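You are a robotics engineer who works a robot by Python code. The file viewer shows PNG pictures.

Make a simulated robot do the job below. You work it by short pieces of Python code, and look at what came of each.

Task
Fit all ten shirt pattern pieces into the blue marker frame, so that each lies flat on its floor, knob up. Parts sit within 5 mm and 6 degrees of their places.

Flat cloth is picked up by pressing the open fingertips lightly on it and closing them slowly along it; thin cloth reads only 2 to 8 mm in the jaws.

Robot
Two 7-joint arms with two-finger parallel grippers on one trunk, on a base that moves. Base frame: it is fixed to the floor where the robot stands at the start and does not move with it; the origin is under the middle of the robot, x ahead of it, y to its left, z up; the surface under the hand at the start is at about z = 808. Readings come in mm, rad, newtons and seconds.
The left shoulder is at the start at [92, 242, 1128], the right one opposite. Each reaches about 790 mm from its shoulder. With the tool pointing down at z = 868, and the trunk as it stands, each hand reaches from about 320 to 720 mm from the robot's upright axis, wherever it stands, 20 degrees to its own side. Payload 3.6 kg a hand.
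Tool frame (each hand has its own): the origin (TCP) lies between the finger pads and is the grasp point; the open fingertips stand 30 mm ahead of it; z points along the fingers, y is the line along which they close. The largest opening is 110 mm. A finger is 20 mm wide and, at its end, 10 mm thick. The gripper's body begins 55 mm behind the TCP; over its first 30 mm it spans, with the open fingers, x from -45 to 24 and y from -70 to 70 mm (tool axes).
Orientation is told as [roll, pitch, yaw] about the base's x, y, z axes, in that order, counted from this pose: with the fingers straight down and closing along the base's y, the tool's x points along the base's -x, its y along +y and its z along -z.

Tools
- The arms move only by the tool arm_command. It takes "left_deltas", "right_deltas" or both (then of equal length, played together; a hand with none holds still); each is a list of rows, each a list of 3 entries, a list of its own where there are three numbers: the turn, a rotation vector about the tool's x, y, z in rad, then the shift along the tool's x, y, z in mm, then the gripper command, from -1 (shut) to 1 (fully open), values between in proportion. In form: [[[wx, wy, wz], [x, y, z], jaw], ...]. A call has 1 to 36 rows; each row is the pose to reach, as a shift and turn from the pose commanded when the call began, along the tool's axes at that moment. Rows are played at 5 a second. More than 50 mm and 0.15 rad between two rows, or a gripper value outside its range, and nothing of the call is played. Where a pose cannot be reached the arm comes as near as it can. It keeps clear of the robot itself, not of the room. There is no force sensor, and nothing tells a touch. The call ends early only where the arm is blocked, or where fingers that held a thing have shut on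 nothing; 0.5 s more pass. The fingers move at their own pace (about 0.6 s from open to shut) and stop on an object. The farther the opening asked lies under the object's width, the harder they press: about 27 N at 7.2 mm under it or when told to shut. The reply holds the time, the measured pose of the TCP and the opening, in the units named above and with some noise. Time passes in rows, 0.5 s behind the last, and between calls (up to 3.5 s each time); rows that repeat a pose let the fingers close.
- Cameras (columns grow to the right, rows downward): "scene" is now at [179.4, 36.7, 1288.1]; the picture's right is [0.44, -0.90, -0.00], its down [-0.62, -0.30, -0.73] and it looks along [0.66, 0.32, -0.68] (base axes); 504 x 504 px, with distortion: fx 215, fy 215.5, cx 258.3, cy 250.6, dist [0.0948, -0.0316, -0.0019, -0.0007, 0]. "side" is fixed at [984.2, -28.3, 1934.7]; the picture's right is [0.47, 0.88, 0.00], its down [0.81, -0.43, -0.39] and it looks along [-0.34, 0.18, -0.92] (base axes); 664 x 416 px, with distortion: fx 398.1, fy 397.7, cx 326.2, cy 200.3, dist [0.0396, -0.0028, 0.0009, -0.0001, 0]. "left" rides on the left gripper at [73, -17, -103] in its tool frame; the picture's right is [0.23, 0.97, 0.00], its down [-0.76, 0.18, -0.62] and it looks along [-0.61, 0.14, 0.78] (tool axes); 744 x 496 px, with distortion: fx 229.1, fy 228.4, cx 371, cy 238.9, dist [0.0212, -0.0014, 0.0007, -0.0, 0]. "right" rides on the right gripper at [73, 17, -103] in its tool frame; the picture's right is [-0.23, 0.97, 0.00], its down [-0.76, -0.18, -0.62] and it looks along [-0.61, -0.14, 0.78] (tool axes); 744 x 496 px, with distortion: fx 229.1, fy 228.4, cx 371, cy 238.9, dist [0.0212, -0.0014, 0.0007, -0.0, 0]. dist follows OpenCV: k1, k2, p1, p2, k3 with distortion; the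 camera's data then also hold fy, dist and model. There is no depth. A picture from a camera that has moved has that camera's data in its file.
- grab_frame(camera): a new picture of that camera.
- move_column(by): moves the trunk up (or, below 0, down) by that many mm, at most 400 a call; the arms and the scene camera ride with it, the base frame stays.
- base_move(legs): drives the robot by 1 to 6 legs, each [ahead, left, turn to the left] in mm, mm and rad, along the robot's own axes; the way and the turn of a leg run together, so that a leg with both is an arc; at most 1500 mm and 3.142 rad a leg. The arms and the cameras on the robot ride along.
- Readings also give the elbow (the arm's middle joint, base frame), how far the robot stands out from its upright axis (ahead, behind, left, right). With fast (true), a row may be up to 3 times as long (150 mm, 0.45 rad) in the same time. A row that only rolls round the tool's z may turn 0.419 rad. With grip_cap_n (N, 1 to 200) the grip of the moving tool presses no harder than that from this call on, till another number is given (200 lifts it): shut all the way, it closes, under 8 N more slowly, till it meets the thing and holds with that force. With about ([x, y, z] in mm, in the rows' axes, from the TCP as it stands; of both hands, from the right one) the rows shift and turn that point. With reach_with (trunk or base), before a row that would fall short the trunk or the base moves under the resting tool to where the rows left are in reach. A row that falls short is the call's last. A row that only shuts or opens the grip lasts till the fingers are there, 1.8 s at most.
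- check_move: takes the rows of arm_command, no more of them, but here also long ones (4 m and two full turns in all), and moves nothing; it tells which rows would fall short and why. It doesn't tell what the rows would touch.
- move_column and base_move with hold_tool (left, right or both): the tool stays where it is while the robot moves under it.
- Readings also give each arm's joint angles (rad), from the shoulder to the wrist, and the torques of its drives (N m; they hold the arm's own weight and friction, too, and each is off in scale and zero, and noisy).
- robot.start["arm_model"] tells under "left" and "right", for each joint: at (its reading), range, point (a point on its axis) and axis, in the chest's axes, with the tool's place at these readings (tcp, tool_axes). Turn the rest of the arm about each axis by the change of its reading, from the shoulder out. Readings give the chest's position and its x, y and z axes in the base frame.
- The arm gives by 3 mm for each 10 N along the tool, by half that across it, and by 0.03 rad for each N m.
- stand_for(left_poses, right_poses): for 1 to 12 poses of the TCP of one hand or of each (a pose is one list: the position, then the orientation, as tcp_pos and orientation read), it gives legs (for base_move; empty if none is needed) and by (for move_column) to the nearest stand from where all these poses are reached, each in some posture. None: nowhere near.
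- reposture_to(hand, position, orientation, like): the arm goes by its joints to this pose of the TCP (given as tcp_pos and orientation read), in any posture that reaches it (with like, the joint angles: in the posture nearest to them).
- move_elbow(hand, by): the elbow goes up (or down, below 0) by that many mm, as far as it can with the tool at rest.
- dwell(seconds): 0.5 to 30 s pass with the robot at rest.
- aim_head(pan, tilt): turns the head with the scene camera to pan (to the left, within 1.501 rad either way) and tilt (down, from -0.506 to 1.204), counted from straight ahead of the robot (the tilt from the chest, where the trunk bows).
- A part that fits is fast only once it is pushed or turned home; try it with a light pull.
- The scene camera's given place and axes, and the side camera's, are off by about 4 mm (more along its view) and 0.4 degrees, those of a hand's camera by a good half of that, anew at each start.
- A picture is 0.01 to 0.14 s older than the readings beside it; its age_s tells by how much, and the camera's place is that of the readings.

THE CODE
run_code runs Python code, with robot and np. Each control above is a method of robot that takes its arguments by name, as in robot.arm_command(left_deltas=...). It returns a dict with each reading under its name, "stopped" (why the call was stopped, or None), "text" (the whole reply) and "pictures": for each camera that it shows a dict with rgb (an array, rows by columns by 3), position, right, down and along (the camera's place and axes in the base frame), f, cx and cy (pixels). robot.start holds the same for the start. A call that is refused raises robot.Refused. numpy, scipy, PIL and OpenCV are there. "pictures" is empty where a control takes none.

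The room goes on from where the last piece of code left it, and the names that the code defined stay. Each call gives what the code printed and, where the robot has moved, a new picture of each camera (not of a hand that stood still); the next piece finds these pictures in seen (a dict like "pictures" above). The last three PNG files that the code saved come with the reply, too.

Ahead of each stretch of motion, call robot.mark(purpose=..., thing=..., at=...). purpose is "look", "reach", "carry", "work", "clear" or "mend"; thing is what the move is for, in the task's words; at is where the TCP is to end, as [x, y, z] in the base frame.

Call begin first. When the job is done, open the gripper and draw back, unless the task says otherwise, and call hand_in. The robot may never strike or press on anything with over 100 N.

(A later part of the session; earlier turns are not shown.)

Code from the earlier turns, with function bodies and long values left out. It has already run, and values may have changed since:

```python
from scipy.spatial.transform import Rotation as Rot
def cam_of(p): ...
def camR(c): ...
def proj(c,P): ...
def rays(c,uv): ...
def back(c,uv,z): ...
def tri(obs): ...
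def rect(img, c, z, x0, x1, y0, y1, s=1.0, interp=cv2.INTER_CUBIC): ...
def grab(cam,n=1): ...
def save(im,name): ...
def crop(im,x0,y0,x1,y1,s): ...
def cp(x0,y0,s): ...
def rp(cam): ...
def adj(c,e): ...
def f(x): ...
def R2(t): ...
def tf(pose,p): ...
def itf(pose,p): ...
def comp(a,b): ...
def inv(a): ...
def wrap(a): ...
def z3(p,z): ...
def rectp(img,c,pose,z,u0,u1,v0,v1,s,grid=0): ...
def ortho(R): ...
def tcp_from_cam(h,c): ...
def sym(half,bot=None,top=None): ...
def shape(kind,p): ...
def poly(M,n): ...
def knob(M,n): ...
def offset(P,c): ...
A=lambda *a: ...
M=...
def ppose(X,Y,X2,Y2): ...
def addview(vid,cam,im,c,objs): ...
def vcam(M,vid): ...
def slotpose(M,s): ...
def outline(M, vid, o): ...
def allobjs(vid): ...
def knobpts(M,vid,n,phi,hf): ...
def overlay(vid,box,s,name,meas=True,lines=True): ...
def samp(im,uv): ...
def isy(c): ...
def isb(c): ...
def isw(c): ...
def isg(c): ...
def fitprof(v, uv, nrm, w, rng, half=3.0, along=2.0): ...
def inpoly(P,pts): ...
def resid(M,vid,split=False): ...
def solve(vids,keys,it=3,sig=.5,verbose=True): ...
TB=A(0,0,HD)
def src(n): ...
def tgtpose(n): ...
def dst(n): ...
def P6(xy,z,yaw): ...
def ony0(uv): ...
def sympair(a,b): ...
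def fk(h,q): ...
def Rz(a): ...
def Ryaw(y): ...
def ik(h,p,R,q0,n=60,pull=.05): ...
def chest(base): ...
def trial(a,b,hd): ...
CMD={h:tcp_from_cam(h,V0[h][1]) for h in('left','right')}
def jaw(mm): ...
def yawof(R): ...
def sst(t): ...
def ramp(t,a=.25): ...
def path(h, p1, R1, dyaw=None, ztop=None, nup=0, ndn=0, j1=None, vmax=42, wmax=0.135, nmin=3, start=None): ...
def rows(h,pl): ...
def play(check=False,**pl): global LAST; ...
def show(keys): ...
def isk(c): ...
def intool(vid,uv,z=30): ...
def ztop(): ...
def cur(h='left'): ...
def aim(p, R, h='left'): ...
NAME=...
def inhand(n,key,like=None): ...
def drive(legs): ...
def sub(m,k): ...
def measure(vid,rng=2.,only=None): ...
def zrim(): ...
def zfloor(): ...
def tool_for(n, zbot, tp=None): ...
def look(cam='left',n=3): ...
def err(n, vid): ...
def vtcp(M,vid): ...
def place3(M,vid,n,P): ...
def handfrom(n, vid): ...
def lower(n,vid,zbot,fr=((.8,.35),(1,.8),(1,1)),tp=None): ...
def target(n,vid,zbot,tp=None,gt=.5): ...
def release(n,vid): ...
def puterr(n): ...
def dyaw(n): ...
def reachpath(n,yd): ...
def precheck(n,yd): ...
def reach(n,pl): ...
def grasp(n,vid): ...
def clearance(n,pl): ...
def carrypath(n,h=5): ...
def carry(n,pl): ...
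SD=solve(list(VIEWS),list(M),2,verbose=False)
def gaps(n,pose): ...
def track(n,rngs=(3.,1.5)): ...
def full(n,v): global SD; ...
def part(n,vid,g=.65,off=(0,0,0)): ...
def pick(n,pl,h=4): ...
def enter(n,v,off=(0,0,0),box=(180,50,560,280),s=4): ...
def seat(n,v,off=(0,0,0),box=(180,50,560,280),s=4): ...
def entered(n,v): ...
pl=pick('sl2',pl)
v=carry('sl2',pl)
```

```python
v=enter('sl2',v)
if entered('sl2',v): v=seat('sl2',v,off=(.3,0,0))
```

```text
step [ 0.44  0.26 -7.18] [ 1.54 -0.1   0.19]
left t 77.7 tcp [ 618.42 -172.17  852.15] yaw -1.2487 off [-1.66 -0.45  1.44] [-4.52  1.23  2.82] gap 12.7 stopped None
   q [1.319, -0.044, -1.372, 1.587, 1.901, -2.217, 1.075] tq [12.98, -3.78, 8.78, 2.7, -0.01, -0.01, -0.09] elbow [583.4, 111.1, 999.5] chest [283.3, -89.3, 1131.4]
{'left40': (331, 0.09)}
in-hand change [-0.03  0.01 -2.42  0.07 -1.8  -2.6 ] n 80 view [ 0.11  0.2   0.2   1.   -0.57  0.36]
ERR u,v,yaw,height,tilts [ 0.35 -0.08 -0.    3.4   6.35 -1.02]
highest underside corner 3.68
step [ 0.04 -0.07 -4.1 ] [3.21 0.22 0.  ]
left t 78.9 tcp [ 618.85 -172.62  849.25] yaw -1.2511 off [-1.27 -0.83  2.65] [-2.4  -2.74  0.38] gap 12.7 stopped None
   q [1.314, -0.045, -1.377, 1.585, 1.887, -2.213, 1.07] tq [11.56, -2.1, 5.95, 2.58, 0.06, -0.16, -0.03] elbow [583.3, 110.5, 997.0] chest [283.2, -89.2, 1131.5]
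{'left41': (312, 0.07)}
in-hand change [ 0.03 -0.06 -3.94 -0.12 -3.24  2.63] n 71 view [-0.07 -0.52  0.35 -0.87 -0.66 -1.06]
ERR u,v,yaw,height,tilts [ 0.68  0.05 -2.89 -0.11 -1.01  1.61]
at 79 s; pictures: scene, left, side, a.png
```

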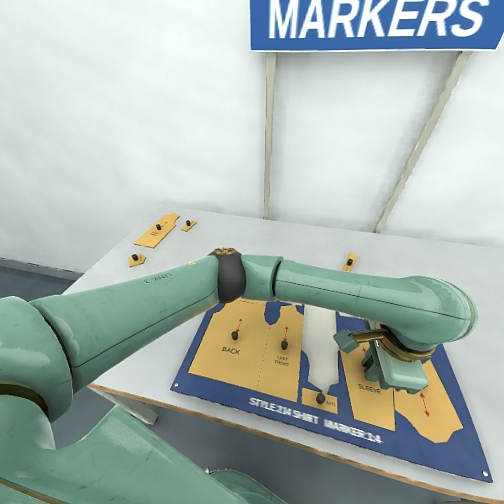

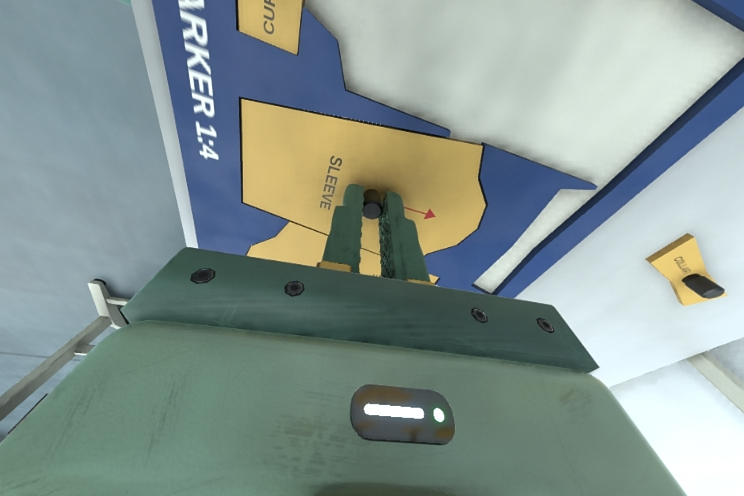

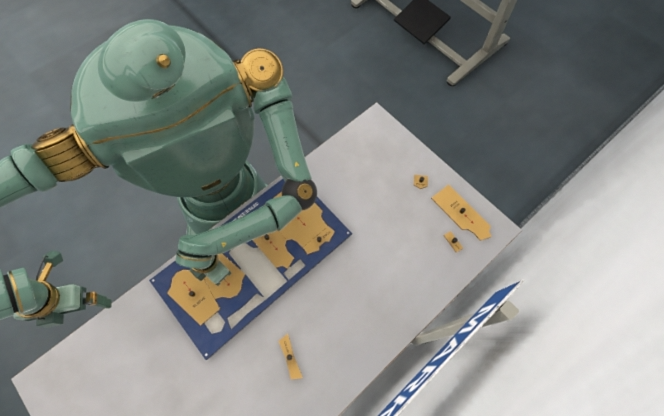

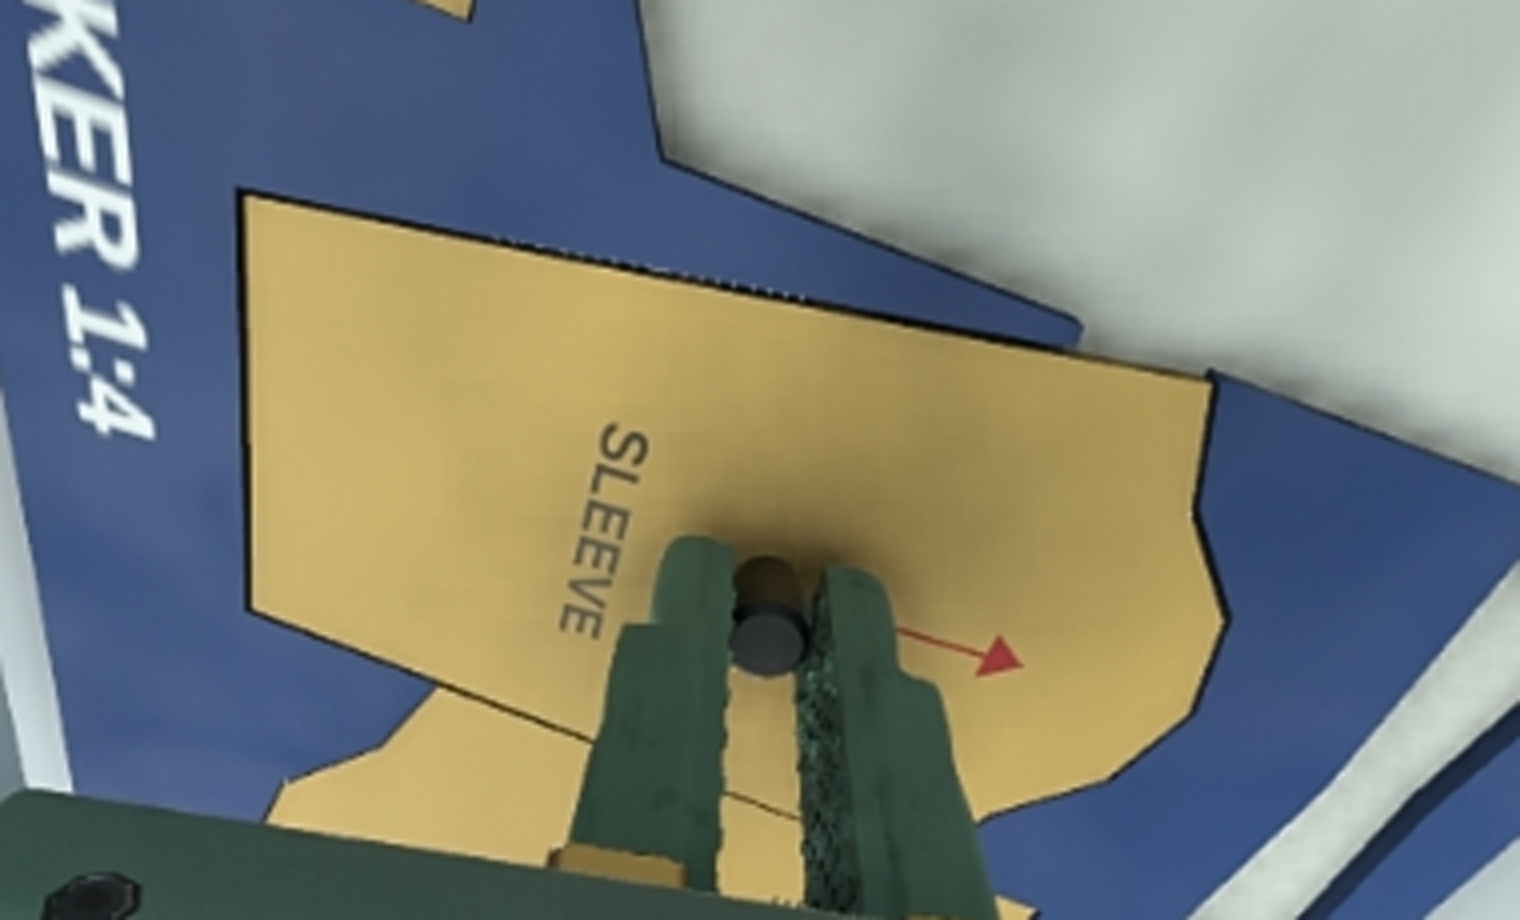

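```python
v=release('sl2',v)
st=(214,-108,-.34);base=np.r_[tf(TB,st[:2]),st[2]];cp_,cR=chest(base);sh=(cp_+cR@A(19.4,242,0))[:2]
print(base,{n:(round(np.linalg.norm(src(n)-sh)),round(np.linalg.norm(dst(n)-sh))) for n in('rf','cf1','collar','pocket')})
b0=np.array(LAST['robot x, y, heading']);th=base[2]-b0[2];d=R2(b0[2]).T@(base[:2]-b0[:2])
leg=np.linalg.solve(np.array([[np.sin(th),np.cos(th)-1],[1-np.cos(th),np.sin(th)]])/th,d);print(b0,leg,th)
robot.mark(purpose='reach',thing=NAME['rf'],at=[*map(float,src('rf')),ztop()+35])
r=robot.base_move(legs=[[float(leg[0]),float(leg[1]),float(th)]],hold_tool='left');print(r['text'])
v=look()
for rng in(5.,2.5,1.5): measure(v,rng);solve([v],['v_'+v],3)
pm,Rm=vtcp(M,v);print(pm,yawof(Rm),'cmd was',CMD['left'][0],yawof(CMD['left'][1]),Rot.from_matrix(Rm@CMD['left'][1].T).as_rotvec()*1e3,M['v_'+v])
```

```text
left t 80.3 tcp [ 619.93 -173.31  885.36] yaw -1.2495 off [-0.19 -1.53  0.76] [-3.   -4.49  2.02] gap 37.6 stopped None
   q [1.401, -0.051, -1.36, 1.611, 2.011, -2.265, 1.143] tq [13.07, -3.16, 8.34, 2.03, 0.1, -0.05, -0.09] elbow [592.0, 109.8, 1019.5] chest [283.3, -89.2, 1131.3]
{'left42': (290, 0.09)}
PUT sl2 [ 0.57  0.16 -1.29]
[233.03 -56.18  -0.34] {'rf': (559, 331), 'cf1': (559, 333), 'collar': (564, 452), 'pocket': (428, 507)}
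[210.1 -87.6   0. ] [17.37 35.02] -0.34
time: 83.8
left_tcp_pos: [619.6, -171.0, 885.5]
left_orientation: [0.005, 0.003, -1.254]
left_finger_gap: 37.6
left_joint angles: [1.443, 0.291, -1.403, 1.946, 2.063, -2.182, 1.449]
left_joint torques: [13.61, -1.55, 8.8, 1.47, 0.12, -0.07, -0.08]
left_elbow: [698.3, 105.3, 1033.8]
right_tcp_pos: [479.2, -536.1, 1010.1]
right_orientation: [0.003, 0.005, -0.635]
right_finger_gap: 110.2
right_joint angles: [2.407, 1.403, -2.002, 2.166, -2.072, 2.065, -2.787]
right_joint torques: [7.23, -6.82, 8.45, -1.97, -0.04, 0.1, 0.18]
right_elbow: [203.7, -622.6, 1165.4]
trunk travel left (down, up): [-245.0, 518.0]
robot x, y, heading: [232.2, -57.1, -0.337]
stands out: [467.0, 315.0, 361.0, 614.0]
chest position: [301.9, -82.3, 1131.7]
chest axes: [[0.9248, -0.3226, -0.2017], [0.3294, 0.9442, 0.0001], [0.1904, -0.0665, 0.9794]]
head pan, tilt: [0.452, 0.752]
{'left43': (273, 0.15)}
{'left43': (291, 0.11)}
{'left43': (290, 0.09)}
[ 619.35 -171.91  885.28] -1.2554162179734631 cmd was [ 620.12 -171.78  884.6 ] -1.251507532050668 [-0.86 -2.83 -3.92] [ 0.03  0.17 -0.41  1.56 -1.83  0.51]
at 84 s; pictures: scene, right, left, side
```

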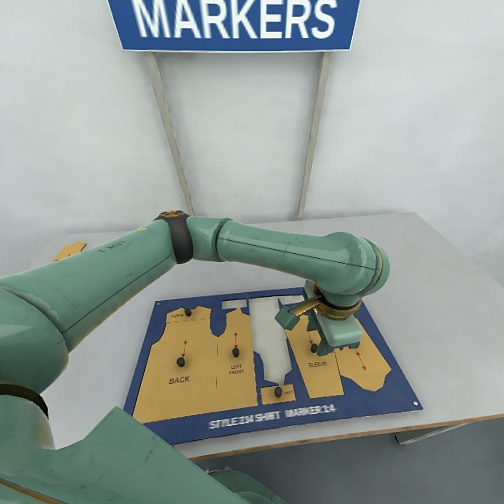

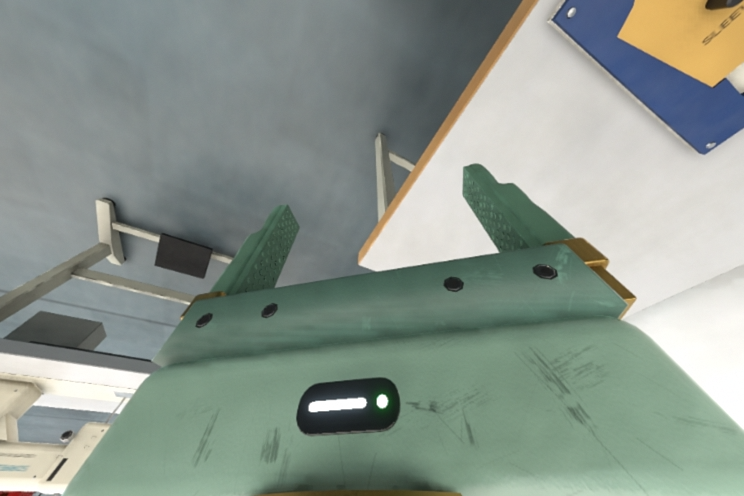

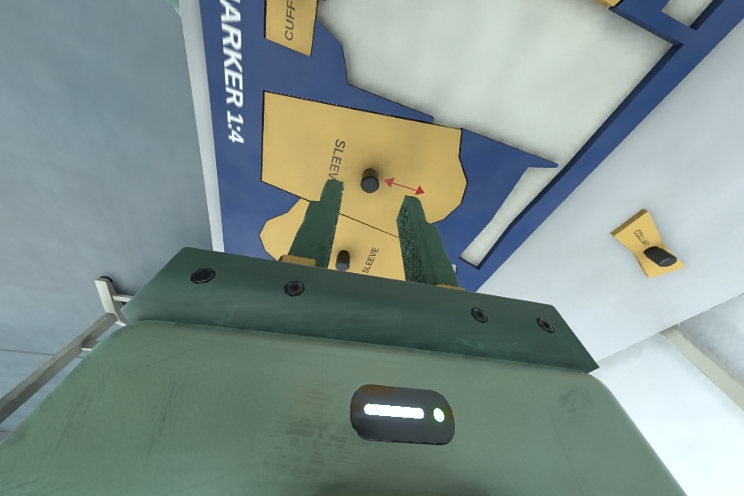

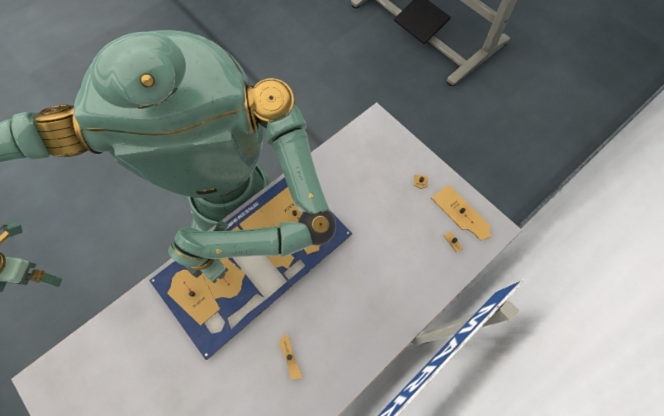

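```python
print(dyaw('rf'),gaps('rf',tgtpose('rf')));pl=precheck('rf',-1.9)
```

```text
-3.087991874274368 {'lf': np.float64(0.89), 'sl2': np.float64(1.79), 'cf2': np.float64(1.28)}
rf 25 35 src yaw 1.1879918742743683
every row is in reach
at 84 s; pictures: scene, side
```

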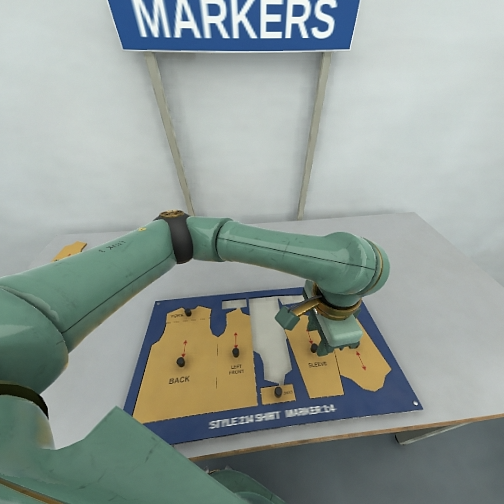

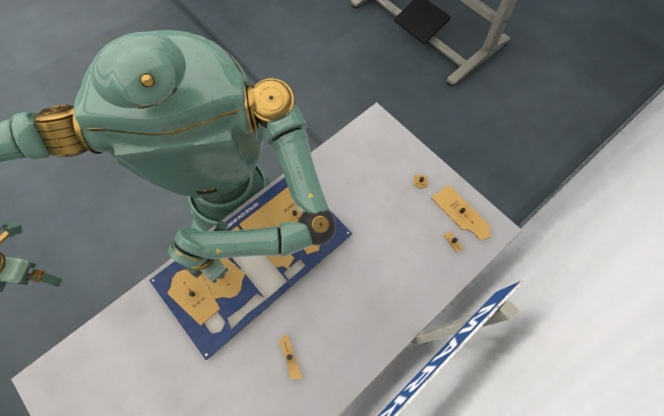

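```python
v=reach('rf',pl);overlay(v,(160,20,600,290),3.2,'a.png')
pm,Rm=vtcp(M,v);print(pm-CMD['left'][0],Rot.from_matrix(Rm@CMD['left'][1].T).as_rotvec()*1e3)
```

```text
left t 89.2 tcp [790.3  543.57 871.94] yaw 1.1824 off [0.91 0.92 0.88] [-0.28 -4.77 -5.61] gap 37.6 stopped None
   q [1.203, 1.557, -1.264, 0.913, 2.211, -1.618, 1.34] tq [4.74, 8.81, 6.91, -1.12, -0.05, 0.03, -0.08] elbow [528.8, 423.4, 1116.0] chest [300.0, -80.0, 1132.0]
fit 205 0.128836779547957 knob moved [-0.01  0.01] view [ 0.11 -0.3  -0.31 -0.21 -0.27  0.78] kn [ 2.12 -2.25] shape [ 37.47  83.16  20.52  91.13  14.66 106.85 -19.34  95.13 -17.49  67.37 -23.77  47.93  39.19]
[0.77 0.53 0.96] [-0.03 -4.53 -6.38]
at 89 s; pictures: scene, left, side, a.png
```

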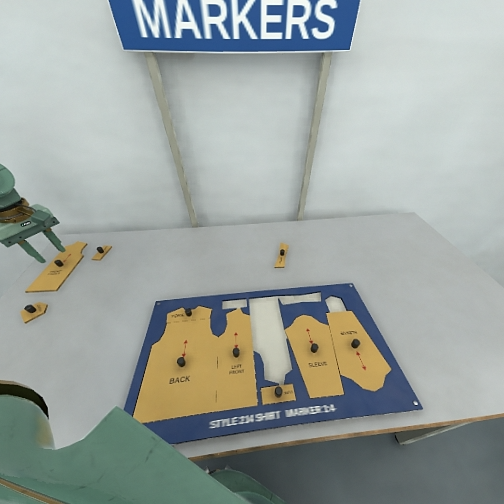

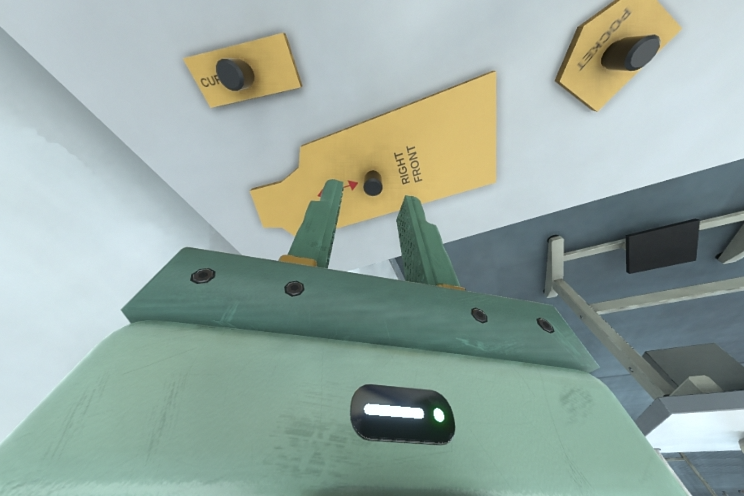

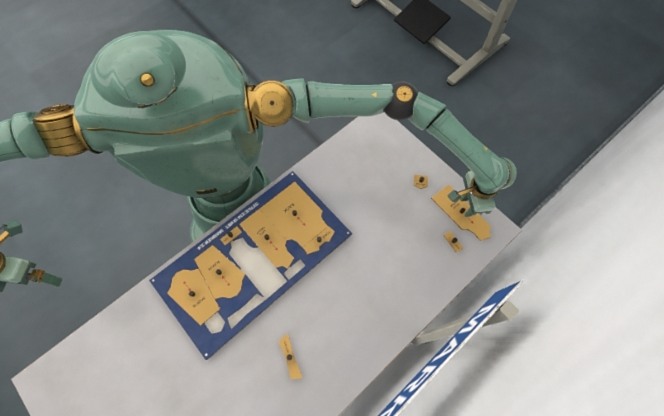

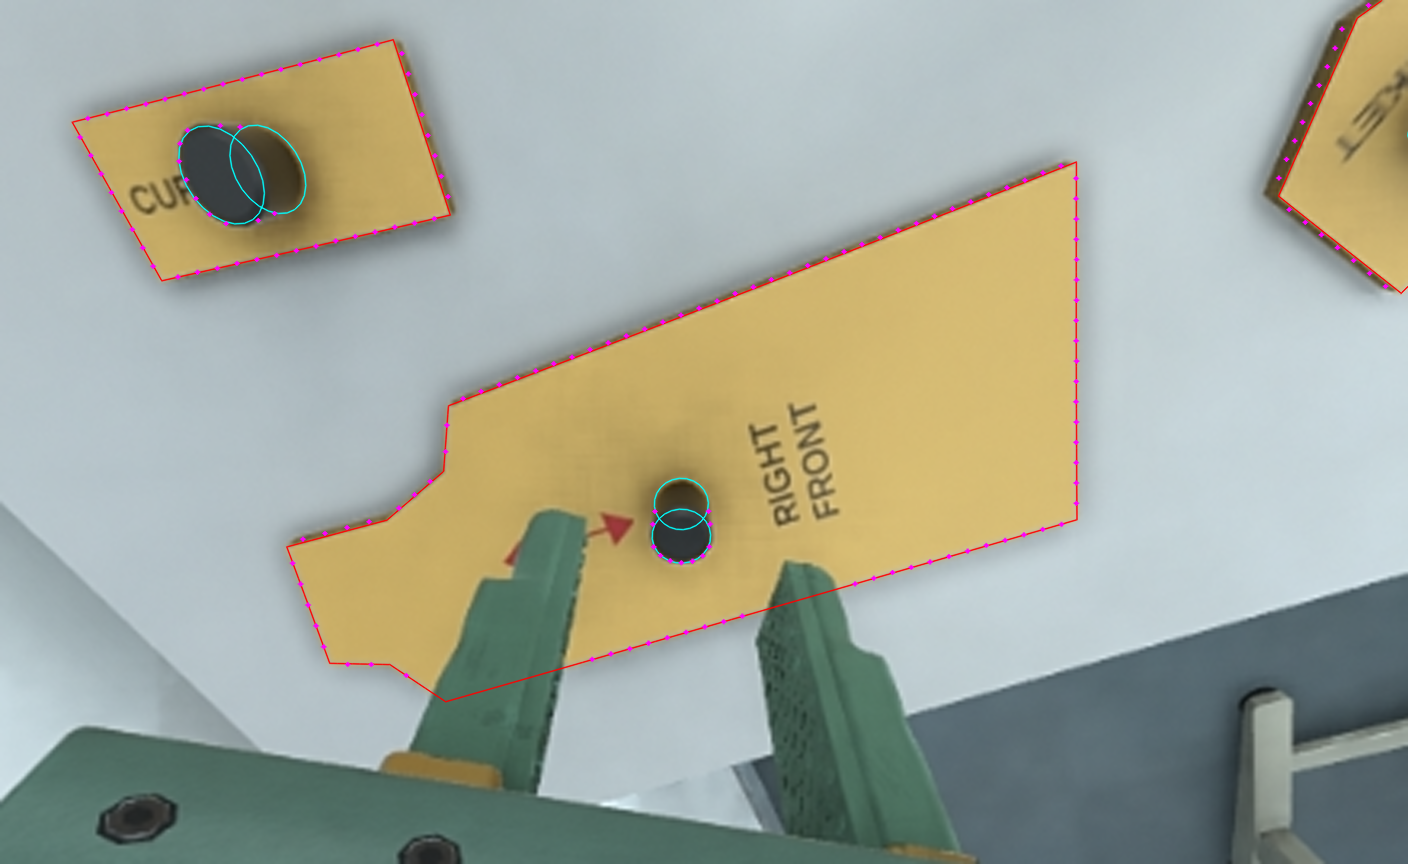

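```python
v=grasp('rf',v);pl=carrypath('rf',5)
assert min(clearance('rf',pl).values(),default=99)>12 and robot.check_move(left_deltas=rows('left',pl))['text'].startswith('every')
v=carry('rf',pl);full('rf',v)
overlay(v,(100,0,640,300),3,'a.png')
```

```text
step [ -0.88  -0.52 -30.96]
left t 90.7 tcp [789.78 541.71 840.64] yaw 1.1888 off [ 1.27 -0.42  0.55] [ 4.18 -2.34  0.84] gap 13.1 stopped None
   q [1.138, 1.525, -1.302, 0.883, 2.225, -1.51, 1.288] tq [5.27, 9.04, 6.61, -1.85, 0.13, -0.05, -0.1] elbow [537.5, 419.5, 1109.5] chest [300.0, -80.2, 1132.0]
{'left45': (219, 0.09)}
shift [ 0.28 -0.02  0.45] in hand [   -0.08    -3.17 -2585.24   -35.1      0.51     4.34] knob [ 0.53 -0.14]
35 knob clearance {'cf1': np.float64(30.8), 'yoke': np.float64(22.5), 'lf': np.float64(22.5)}
every row is in reach
left t 98.2 tcp [653.24 -71.97 858.66] yaw -1.9040 off [ 0.66  1.02 -0.43] [-1.19 -3.44 -5.09] gap 13.1 stopped None
   q [1.332, 0.637, -1.353, 2.142, 1.967, -2.119, 0.602] tq [12.75, 0.83, 8.42, 2.36, 0.05, -0.08, -0.04] elbow [681.8, 214.1, 1021.9] chest [301.7, -80.6, 1132.1]
{'left46': (191, 0.09)}
in-hand change [-0.05 -0.03 -0.52  0.06  0.43 -1.29] n 44 view [-1.05  0.9  -0.01 -1.24 -0.18  0.13]
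ERR u,v,yaw,height,tilts [-0.28  0.76 -5.82 10.32 -0.99 -5.04]
refit ERR [-0.31  0.77 -5.9  10.34 -1.18 -4.86] clr [0.73] gaps at nominal {'lf': np.float64(0.89), 'sl2': np.float64(1.81), 'cf2': np.float64(1.16)}
at 98 s; pictures: scene, left, side, a.png
```

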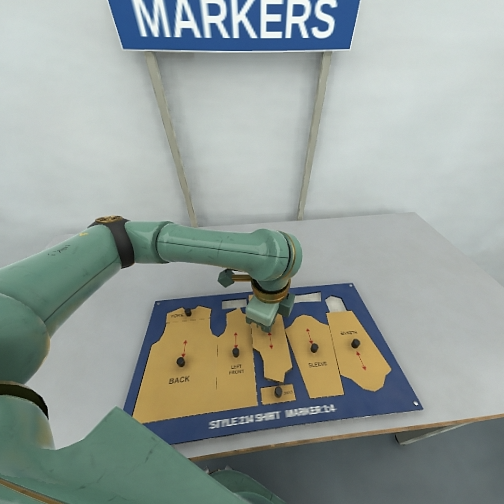

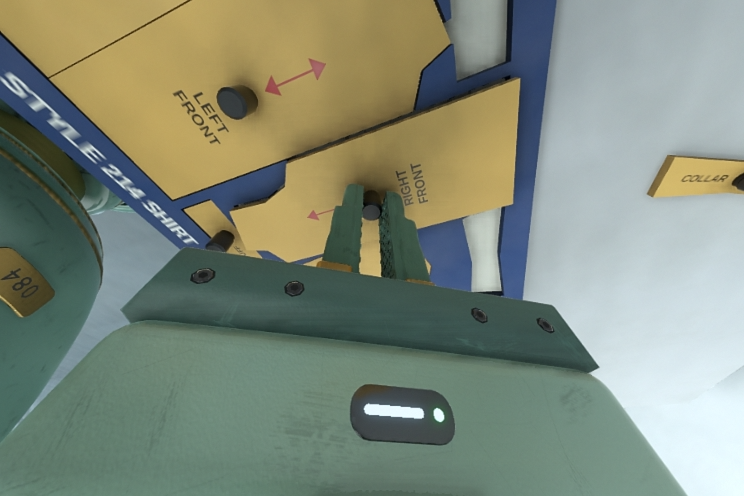

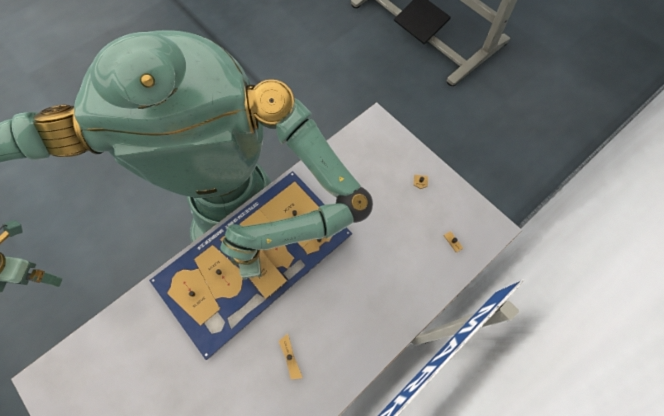

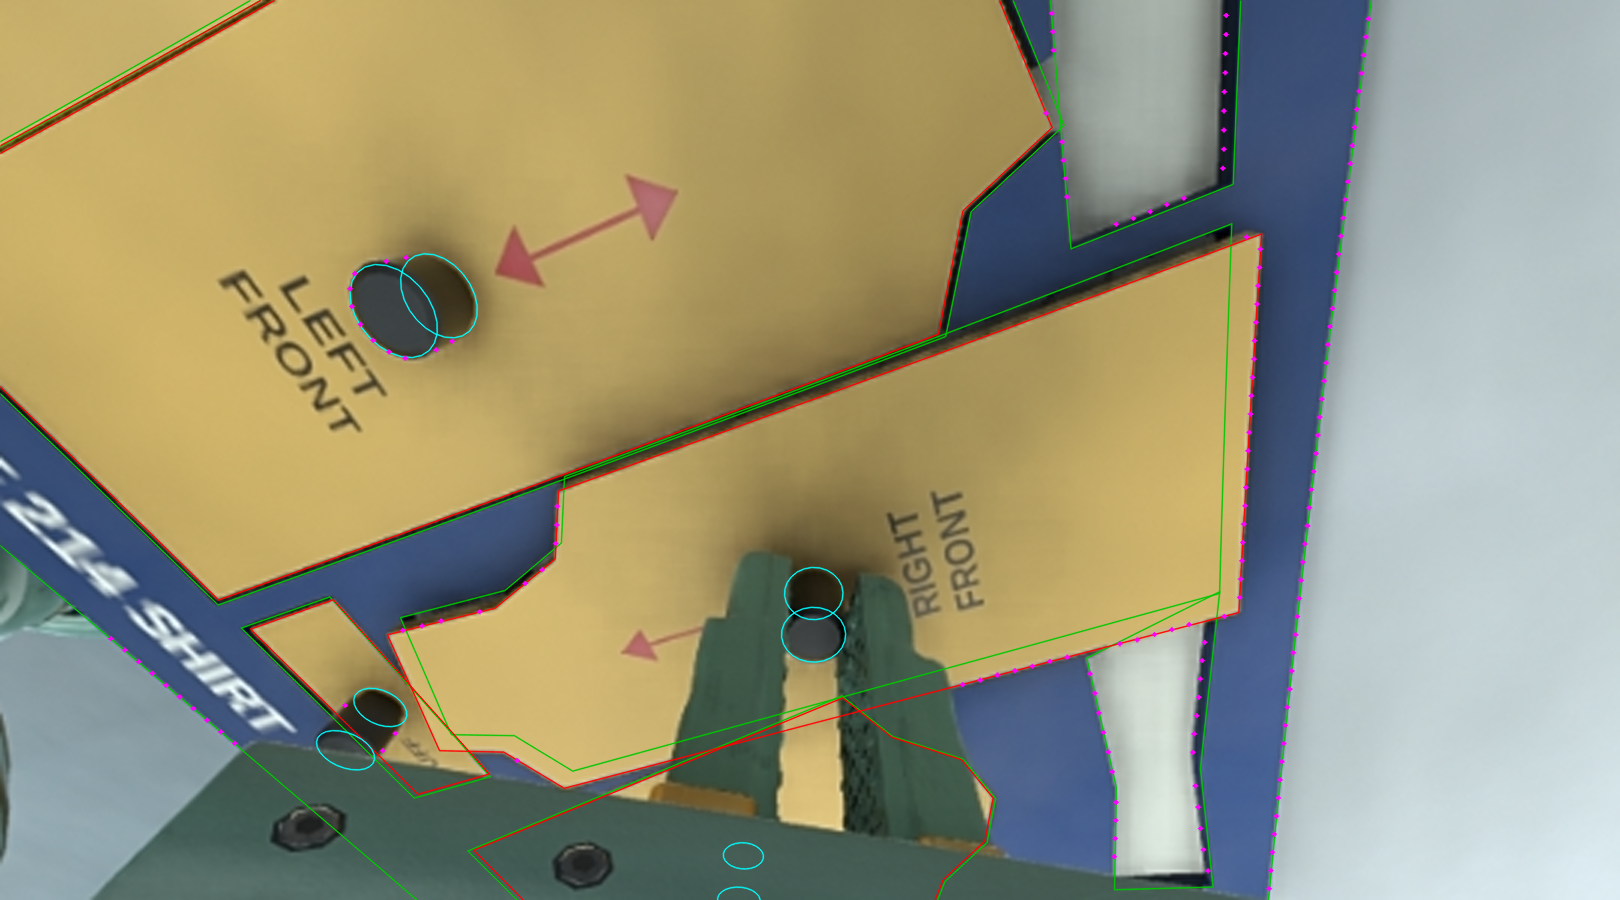

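```python
v=enter('rf',v)
if entered('rf',v): v=seat('rf',v,off=(-.2,0,0))
```

```text
step [-0.36 -0.29 -7.07] [0.03 2.5  4.72]
left t 99.2 tcp [652.11 -73.16 852.22] yaw -1.8961 off [-0.12  0.12  0.2 ] [-0.6  -5.69 -1.9 ] gap 13.1 stopped None
   q [1.314, 0.632, -1.358, 2.133, 1.943, -2.11, 0.6] tq [12.76, -0.02, 8.71, 1.91, 0.11, -0.09, -0.08] elbow [680.9, 213.9, 1010.8] chest [301.7, -80.7, 1132.1]
{'left47': (214, 0.08)}
in-hand change [-0.1   0.01 -0.3   0.06 -0.06 -3.21] n 69 view [-0.56  0.37  0.12 -0.36  0.02 -0.23]
ERR u,v,yaw,height,tilts [ 0.29 -0.05  2.6   3.43 -0.87 -3.72]
highest underside corner 3.8
step [ 0.03  0.24 -4.14] [-0.    1.91 -2.08]
left t 99.9 tcp [651.99 -74.78 849.22] yaw -1.8991 off [-0.26 -1.74  1.33] [-2.96 -4.77 -2.84] gap 13.1 stopped None
   q [1.306, 0.63, -1.358, 2.128, 1.932, -2.105, 0.59] tq [11.6, 0.79, 8.38, 2.3, -0.21, -0.02, -0.08] elbow [681.6, 213.6, 1010.9] chest [301.6, -80.5, 1132.1]
{'left48': (210, 0.08)}
in-hand change [ 0.07 -0.01  0.86 -0.05 -3.53 -0.23] n 66 view [-0.49 -0.56 -0.33  1.77 -0.53  0.47]
ERR u,v,yaw,height,tilts [ 0.8  -0.31 -0.15 -0.06  3.88  0.24]
at 100 s; pictures: scene, left, side, a.png
```

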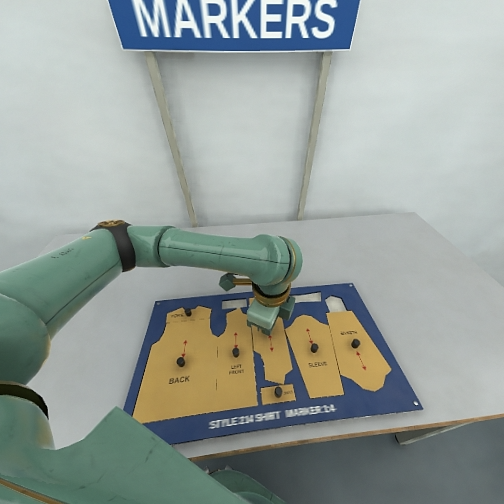

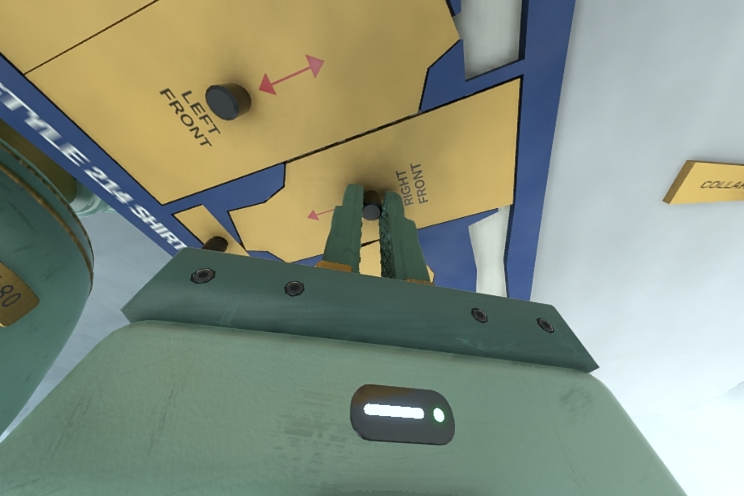

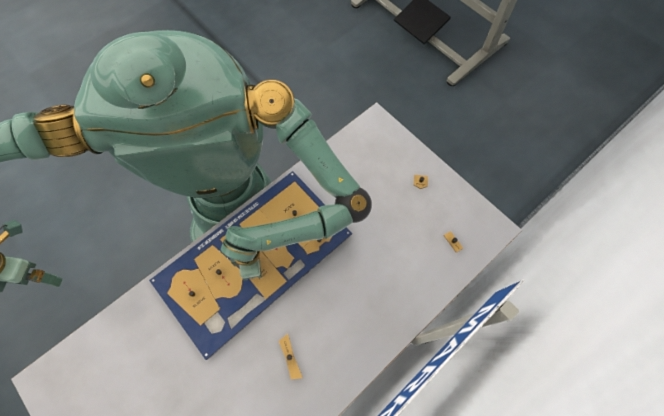

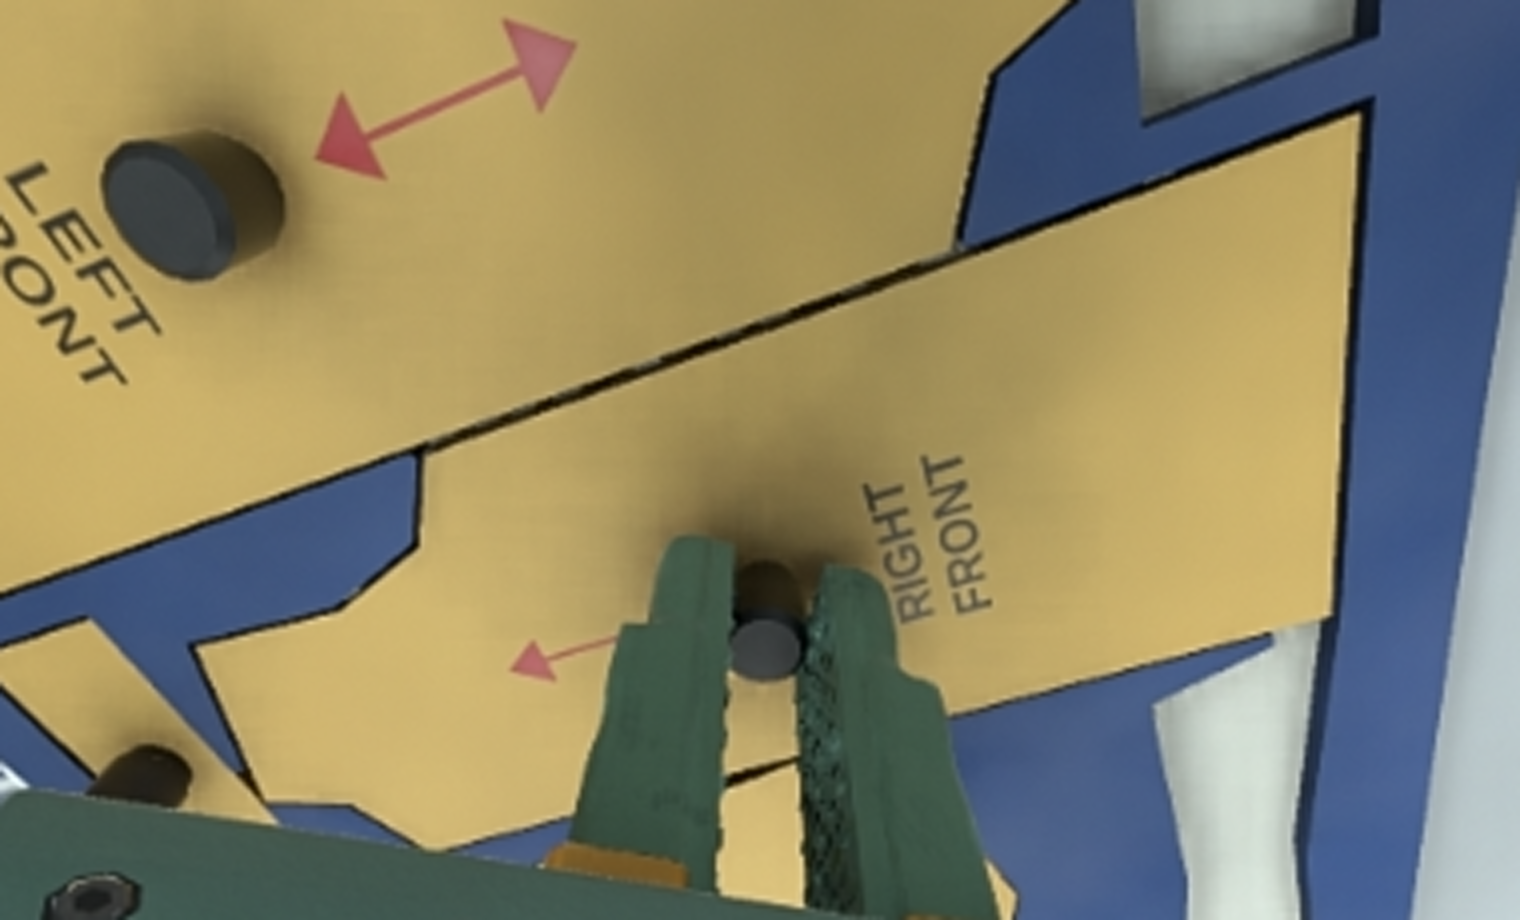

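```python
W=outline(M,v,'rf')[0][:,:2];P=tf(tgtpose('collar'),poly(M,'collar'));print(-inpoly(W,P).max(),M['sh_collar'],M['slot_collar'],SD['sh_collar'],SD['slot_collar'],M['slot_rf'])
```

```text
0.5020721552780198 [ 49.61  58.26  15.33 -10.57  11.35] [107.47 104.1 ] [0.1  0.13 0.08 0.09 0.08] [0.08 0.07] [10.51 27.48]
at 100 s; pictures: none, as the robot has not moved
```

```python
v=release('rf',v)
CMD['left']=(CMD['left'][0]+A(1,0,-.5),Rz(-.0035)@CMD['left'][1])
pl=precheck('collar',-2.95)
```

```text
left t 101.3 tcp [651.14 -74.2  885.71] yaw -1.9006 off [-1.11 -1.15 -0.17] [-0.31 -5.44 -4.35] gap 37.9 stopped None
   q [1.422, 0.639, -1.365, 2.161, 2.065, -2.128, 0.644] tq [12.43, 0.65, 8.15, 1.22, 0.11, -0.12, -0.07] elbow [694.7, 213.5, 1042.0] chest [301.7, -80.8, 1132.1]
{'left49': (180, 0.13)}
PUT rf [ 0.96 -0.39  2.25]
collar 9 17 src yaw -1.724183482826305
every row is in reach
at 101 s; pictures: scene, left, side
```

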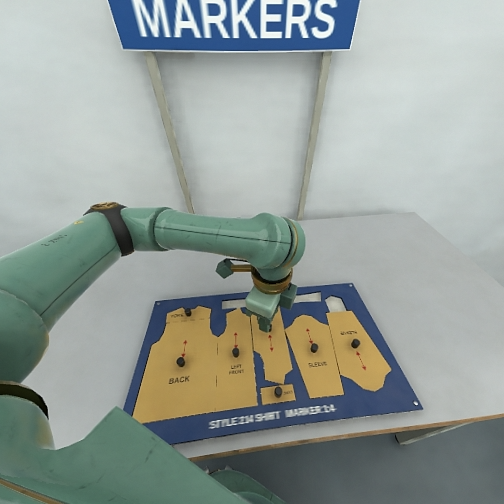

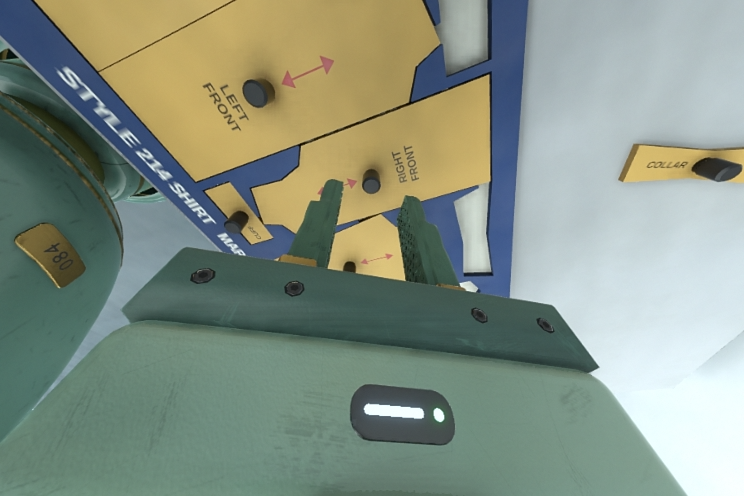

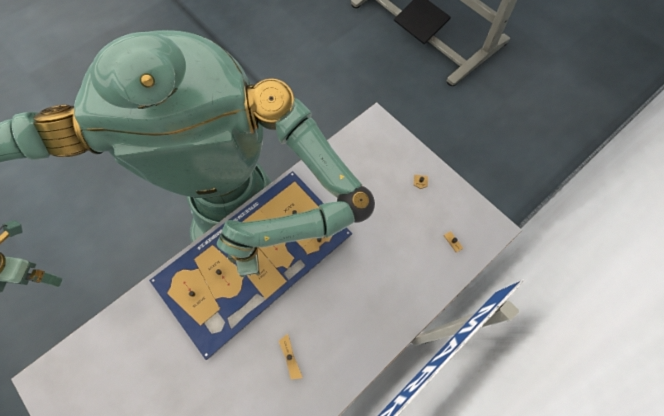

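```python
def okpath(n,pl): return min(clearance(n,pl).values(),default=99)>12 and robot.check_move(left_deltas=rows('left',pl))['text'].startswith('every')
pl=pick('collar',pl);assert okpath('collar',pl)
v=carry('collar',pl);full('collar',v)
overlay(v,(200,70,560,280),4.4,'b.png')
```

```text
left t 103.6 tcp [907.64 -95.44 873.81] yaw -1.7243 off [-3.03  0.43  2.79] [ 3.85  0.02 -0.12] gap 37.9 stopped None
   q [1.466, 0.288, -1.098, 0.897, 1.794, -2.059, -0.178] tq [17.99, 0.43, 6.03, 3.12, -0.1, 0.01, -0.02] elbow [699.7, 104.9, 1048.5] chest [300.8, -81.1, 1131.4]
fit 114 0.08995417963747544 knob moved [-0.01 -0.01] view [ 0.84 -0.09  0.09 -0.78  0.53 -0.7 ] kn [0.   0.71] shape [ 49.59  58.25  15.33 -10.57  11.35]
step [  2.12  -0.53 -32.73]
left t 105.2 tcp [912.34 -95.95 840.67] yaw -1.7211 off [-0.44  0.45  2.38] [-2.24 -0.61  3.06] gap 12.5 stopped None
   q [1.422, 0.26, -1.096, 0.827, 1.707, -1.957, -0.271] tq [17.97, 0.1, 5.52, 2.87, -0.07, -0.11, -0.06] elbow [695.3, 97.7, 1032.8] chest [300.6, -81.3, 1131.4]
{'left51': (105, 0.09)}
shift [0.71 0.75 1.05] in hand [  -0.18   -0.25 1606.72  -34.6    -0.9     1.3 ] knob [-0.89 -0.28]
17 knob clearance {}
every row is in reach
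left t 109.1 tcp [ 745.5  -149.22  859.69] yaw -2.9491 off [-0.64  0.19  2.1 ] [-0.64 -4.82  0.11] gap 12.5 stopped None
   q [1.26, 0.34, -1.117, 1.613, 1.923, -2.306, -0.67] tq [15.45, -0.36, 8.01, 3.21, 0.06, -0.08, -0.02] elbow [678.7, 123.0, 989.5] chest [301.0, -81.2, 1130.9]
{'left52': (108, 0.1)}
in-hand change [-0.    0.03  1.49  0.07  1.36 -0.69] n 15 view [-0.22  0.36  0.63 -0.53 -0.4  -0.63]
ERR u,v,yaw,height,tilts [-0.19 -0.2   1.84 11.03  1.61  4.48]
refit ERR [-0.19 -0.17  1.77 11.07  1.26  4.43] clr [0.73] gaps at nominal {'rf': np.float64(0.53)}
at 109 s; pictures: scene, left, side, a.png, b.png
```

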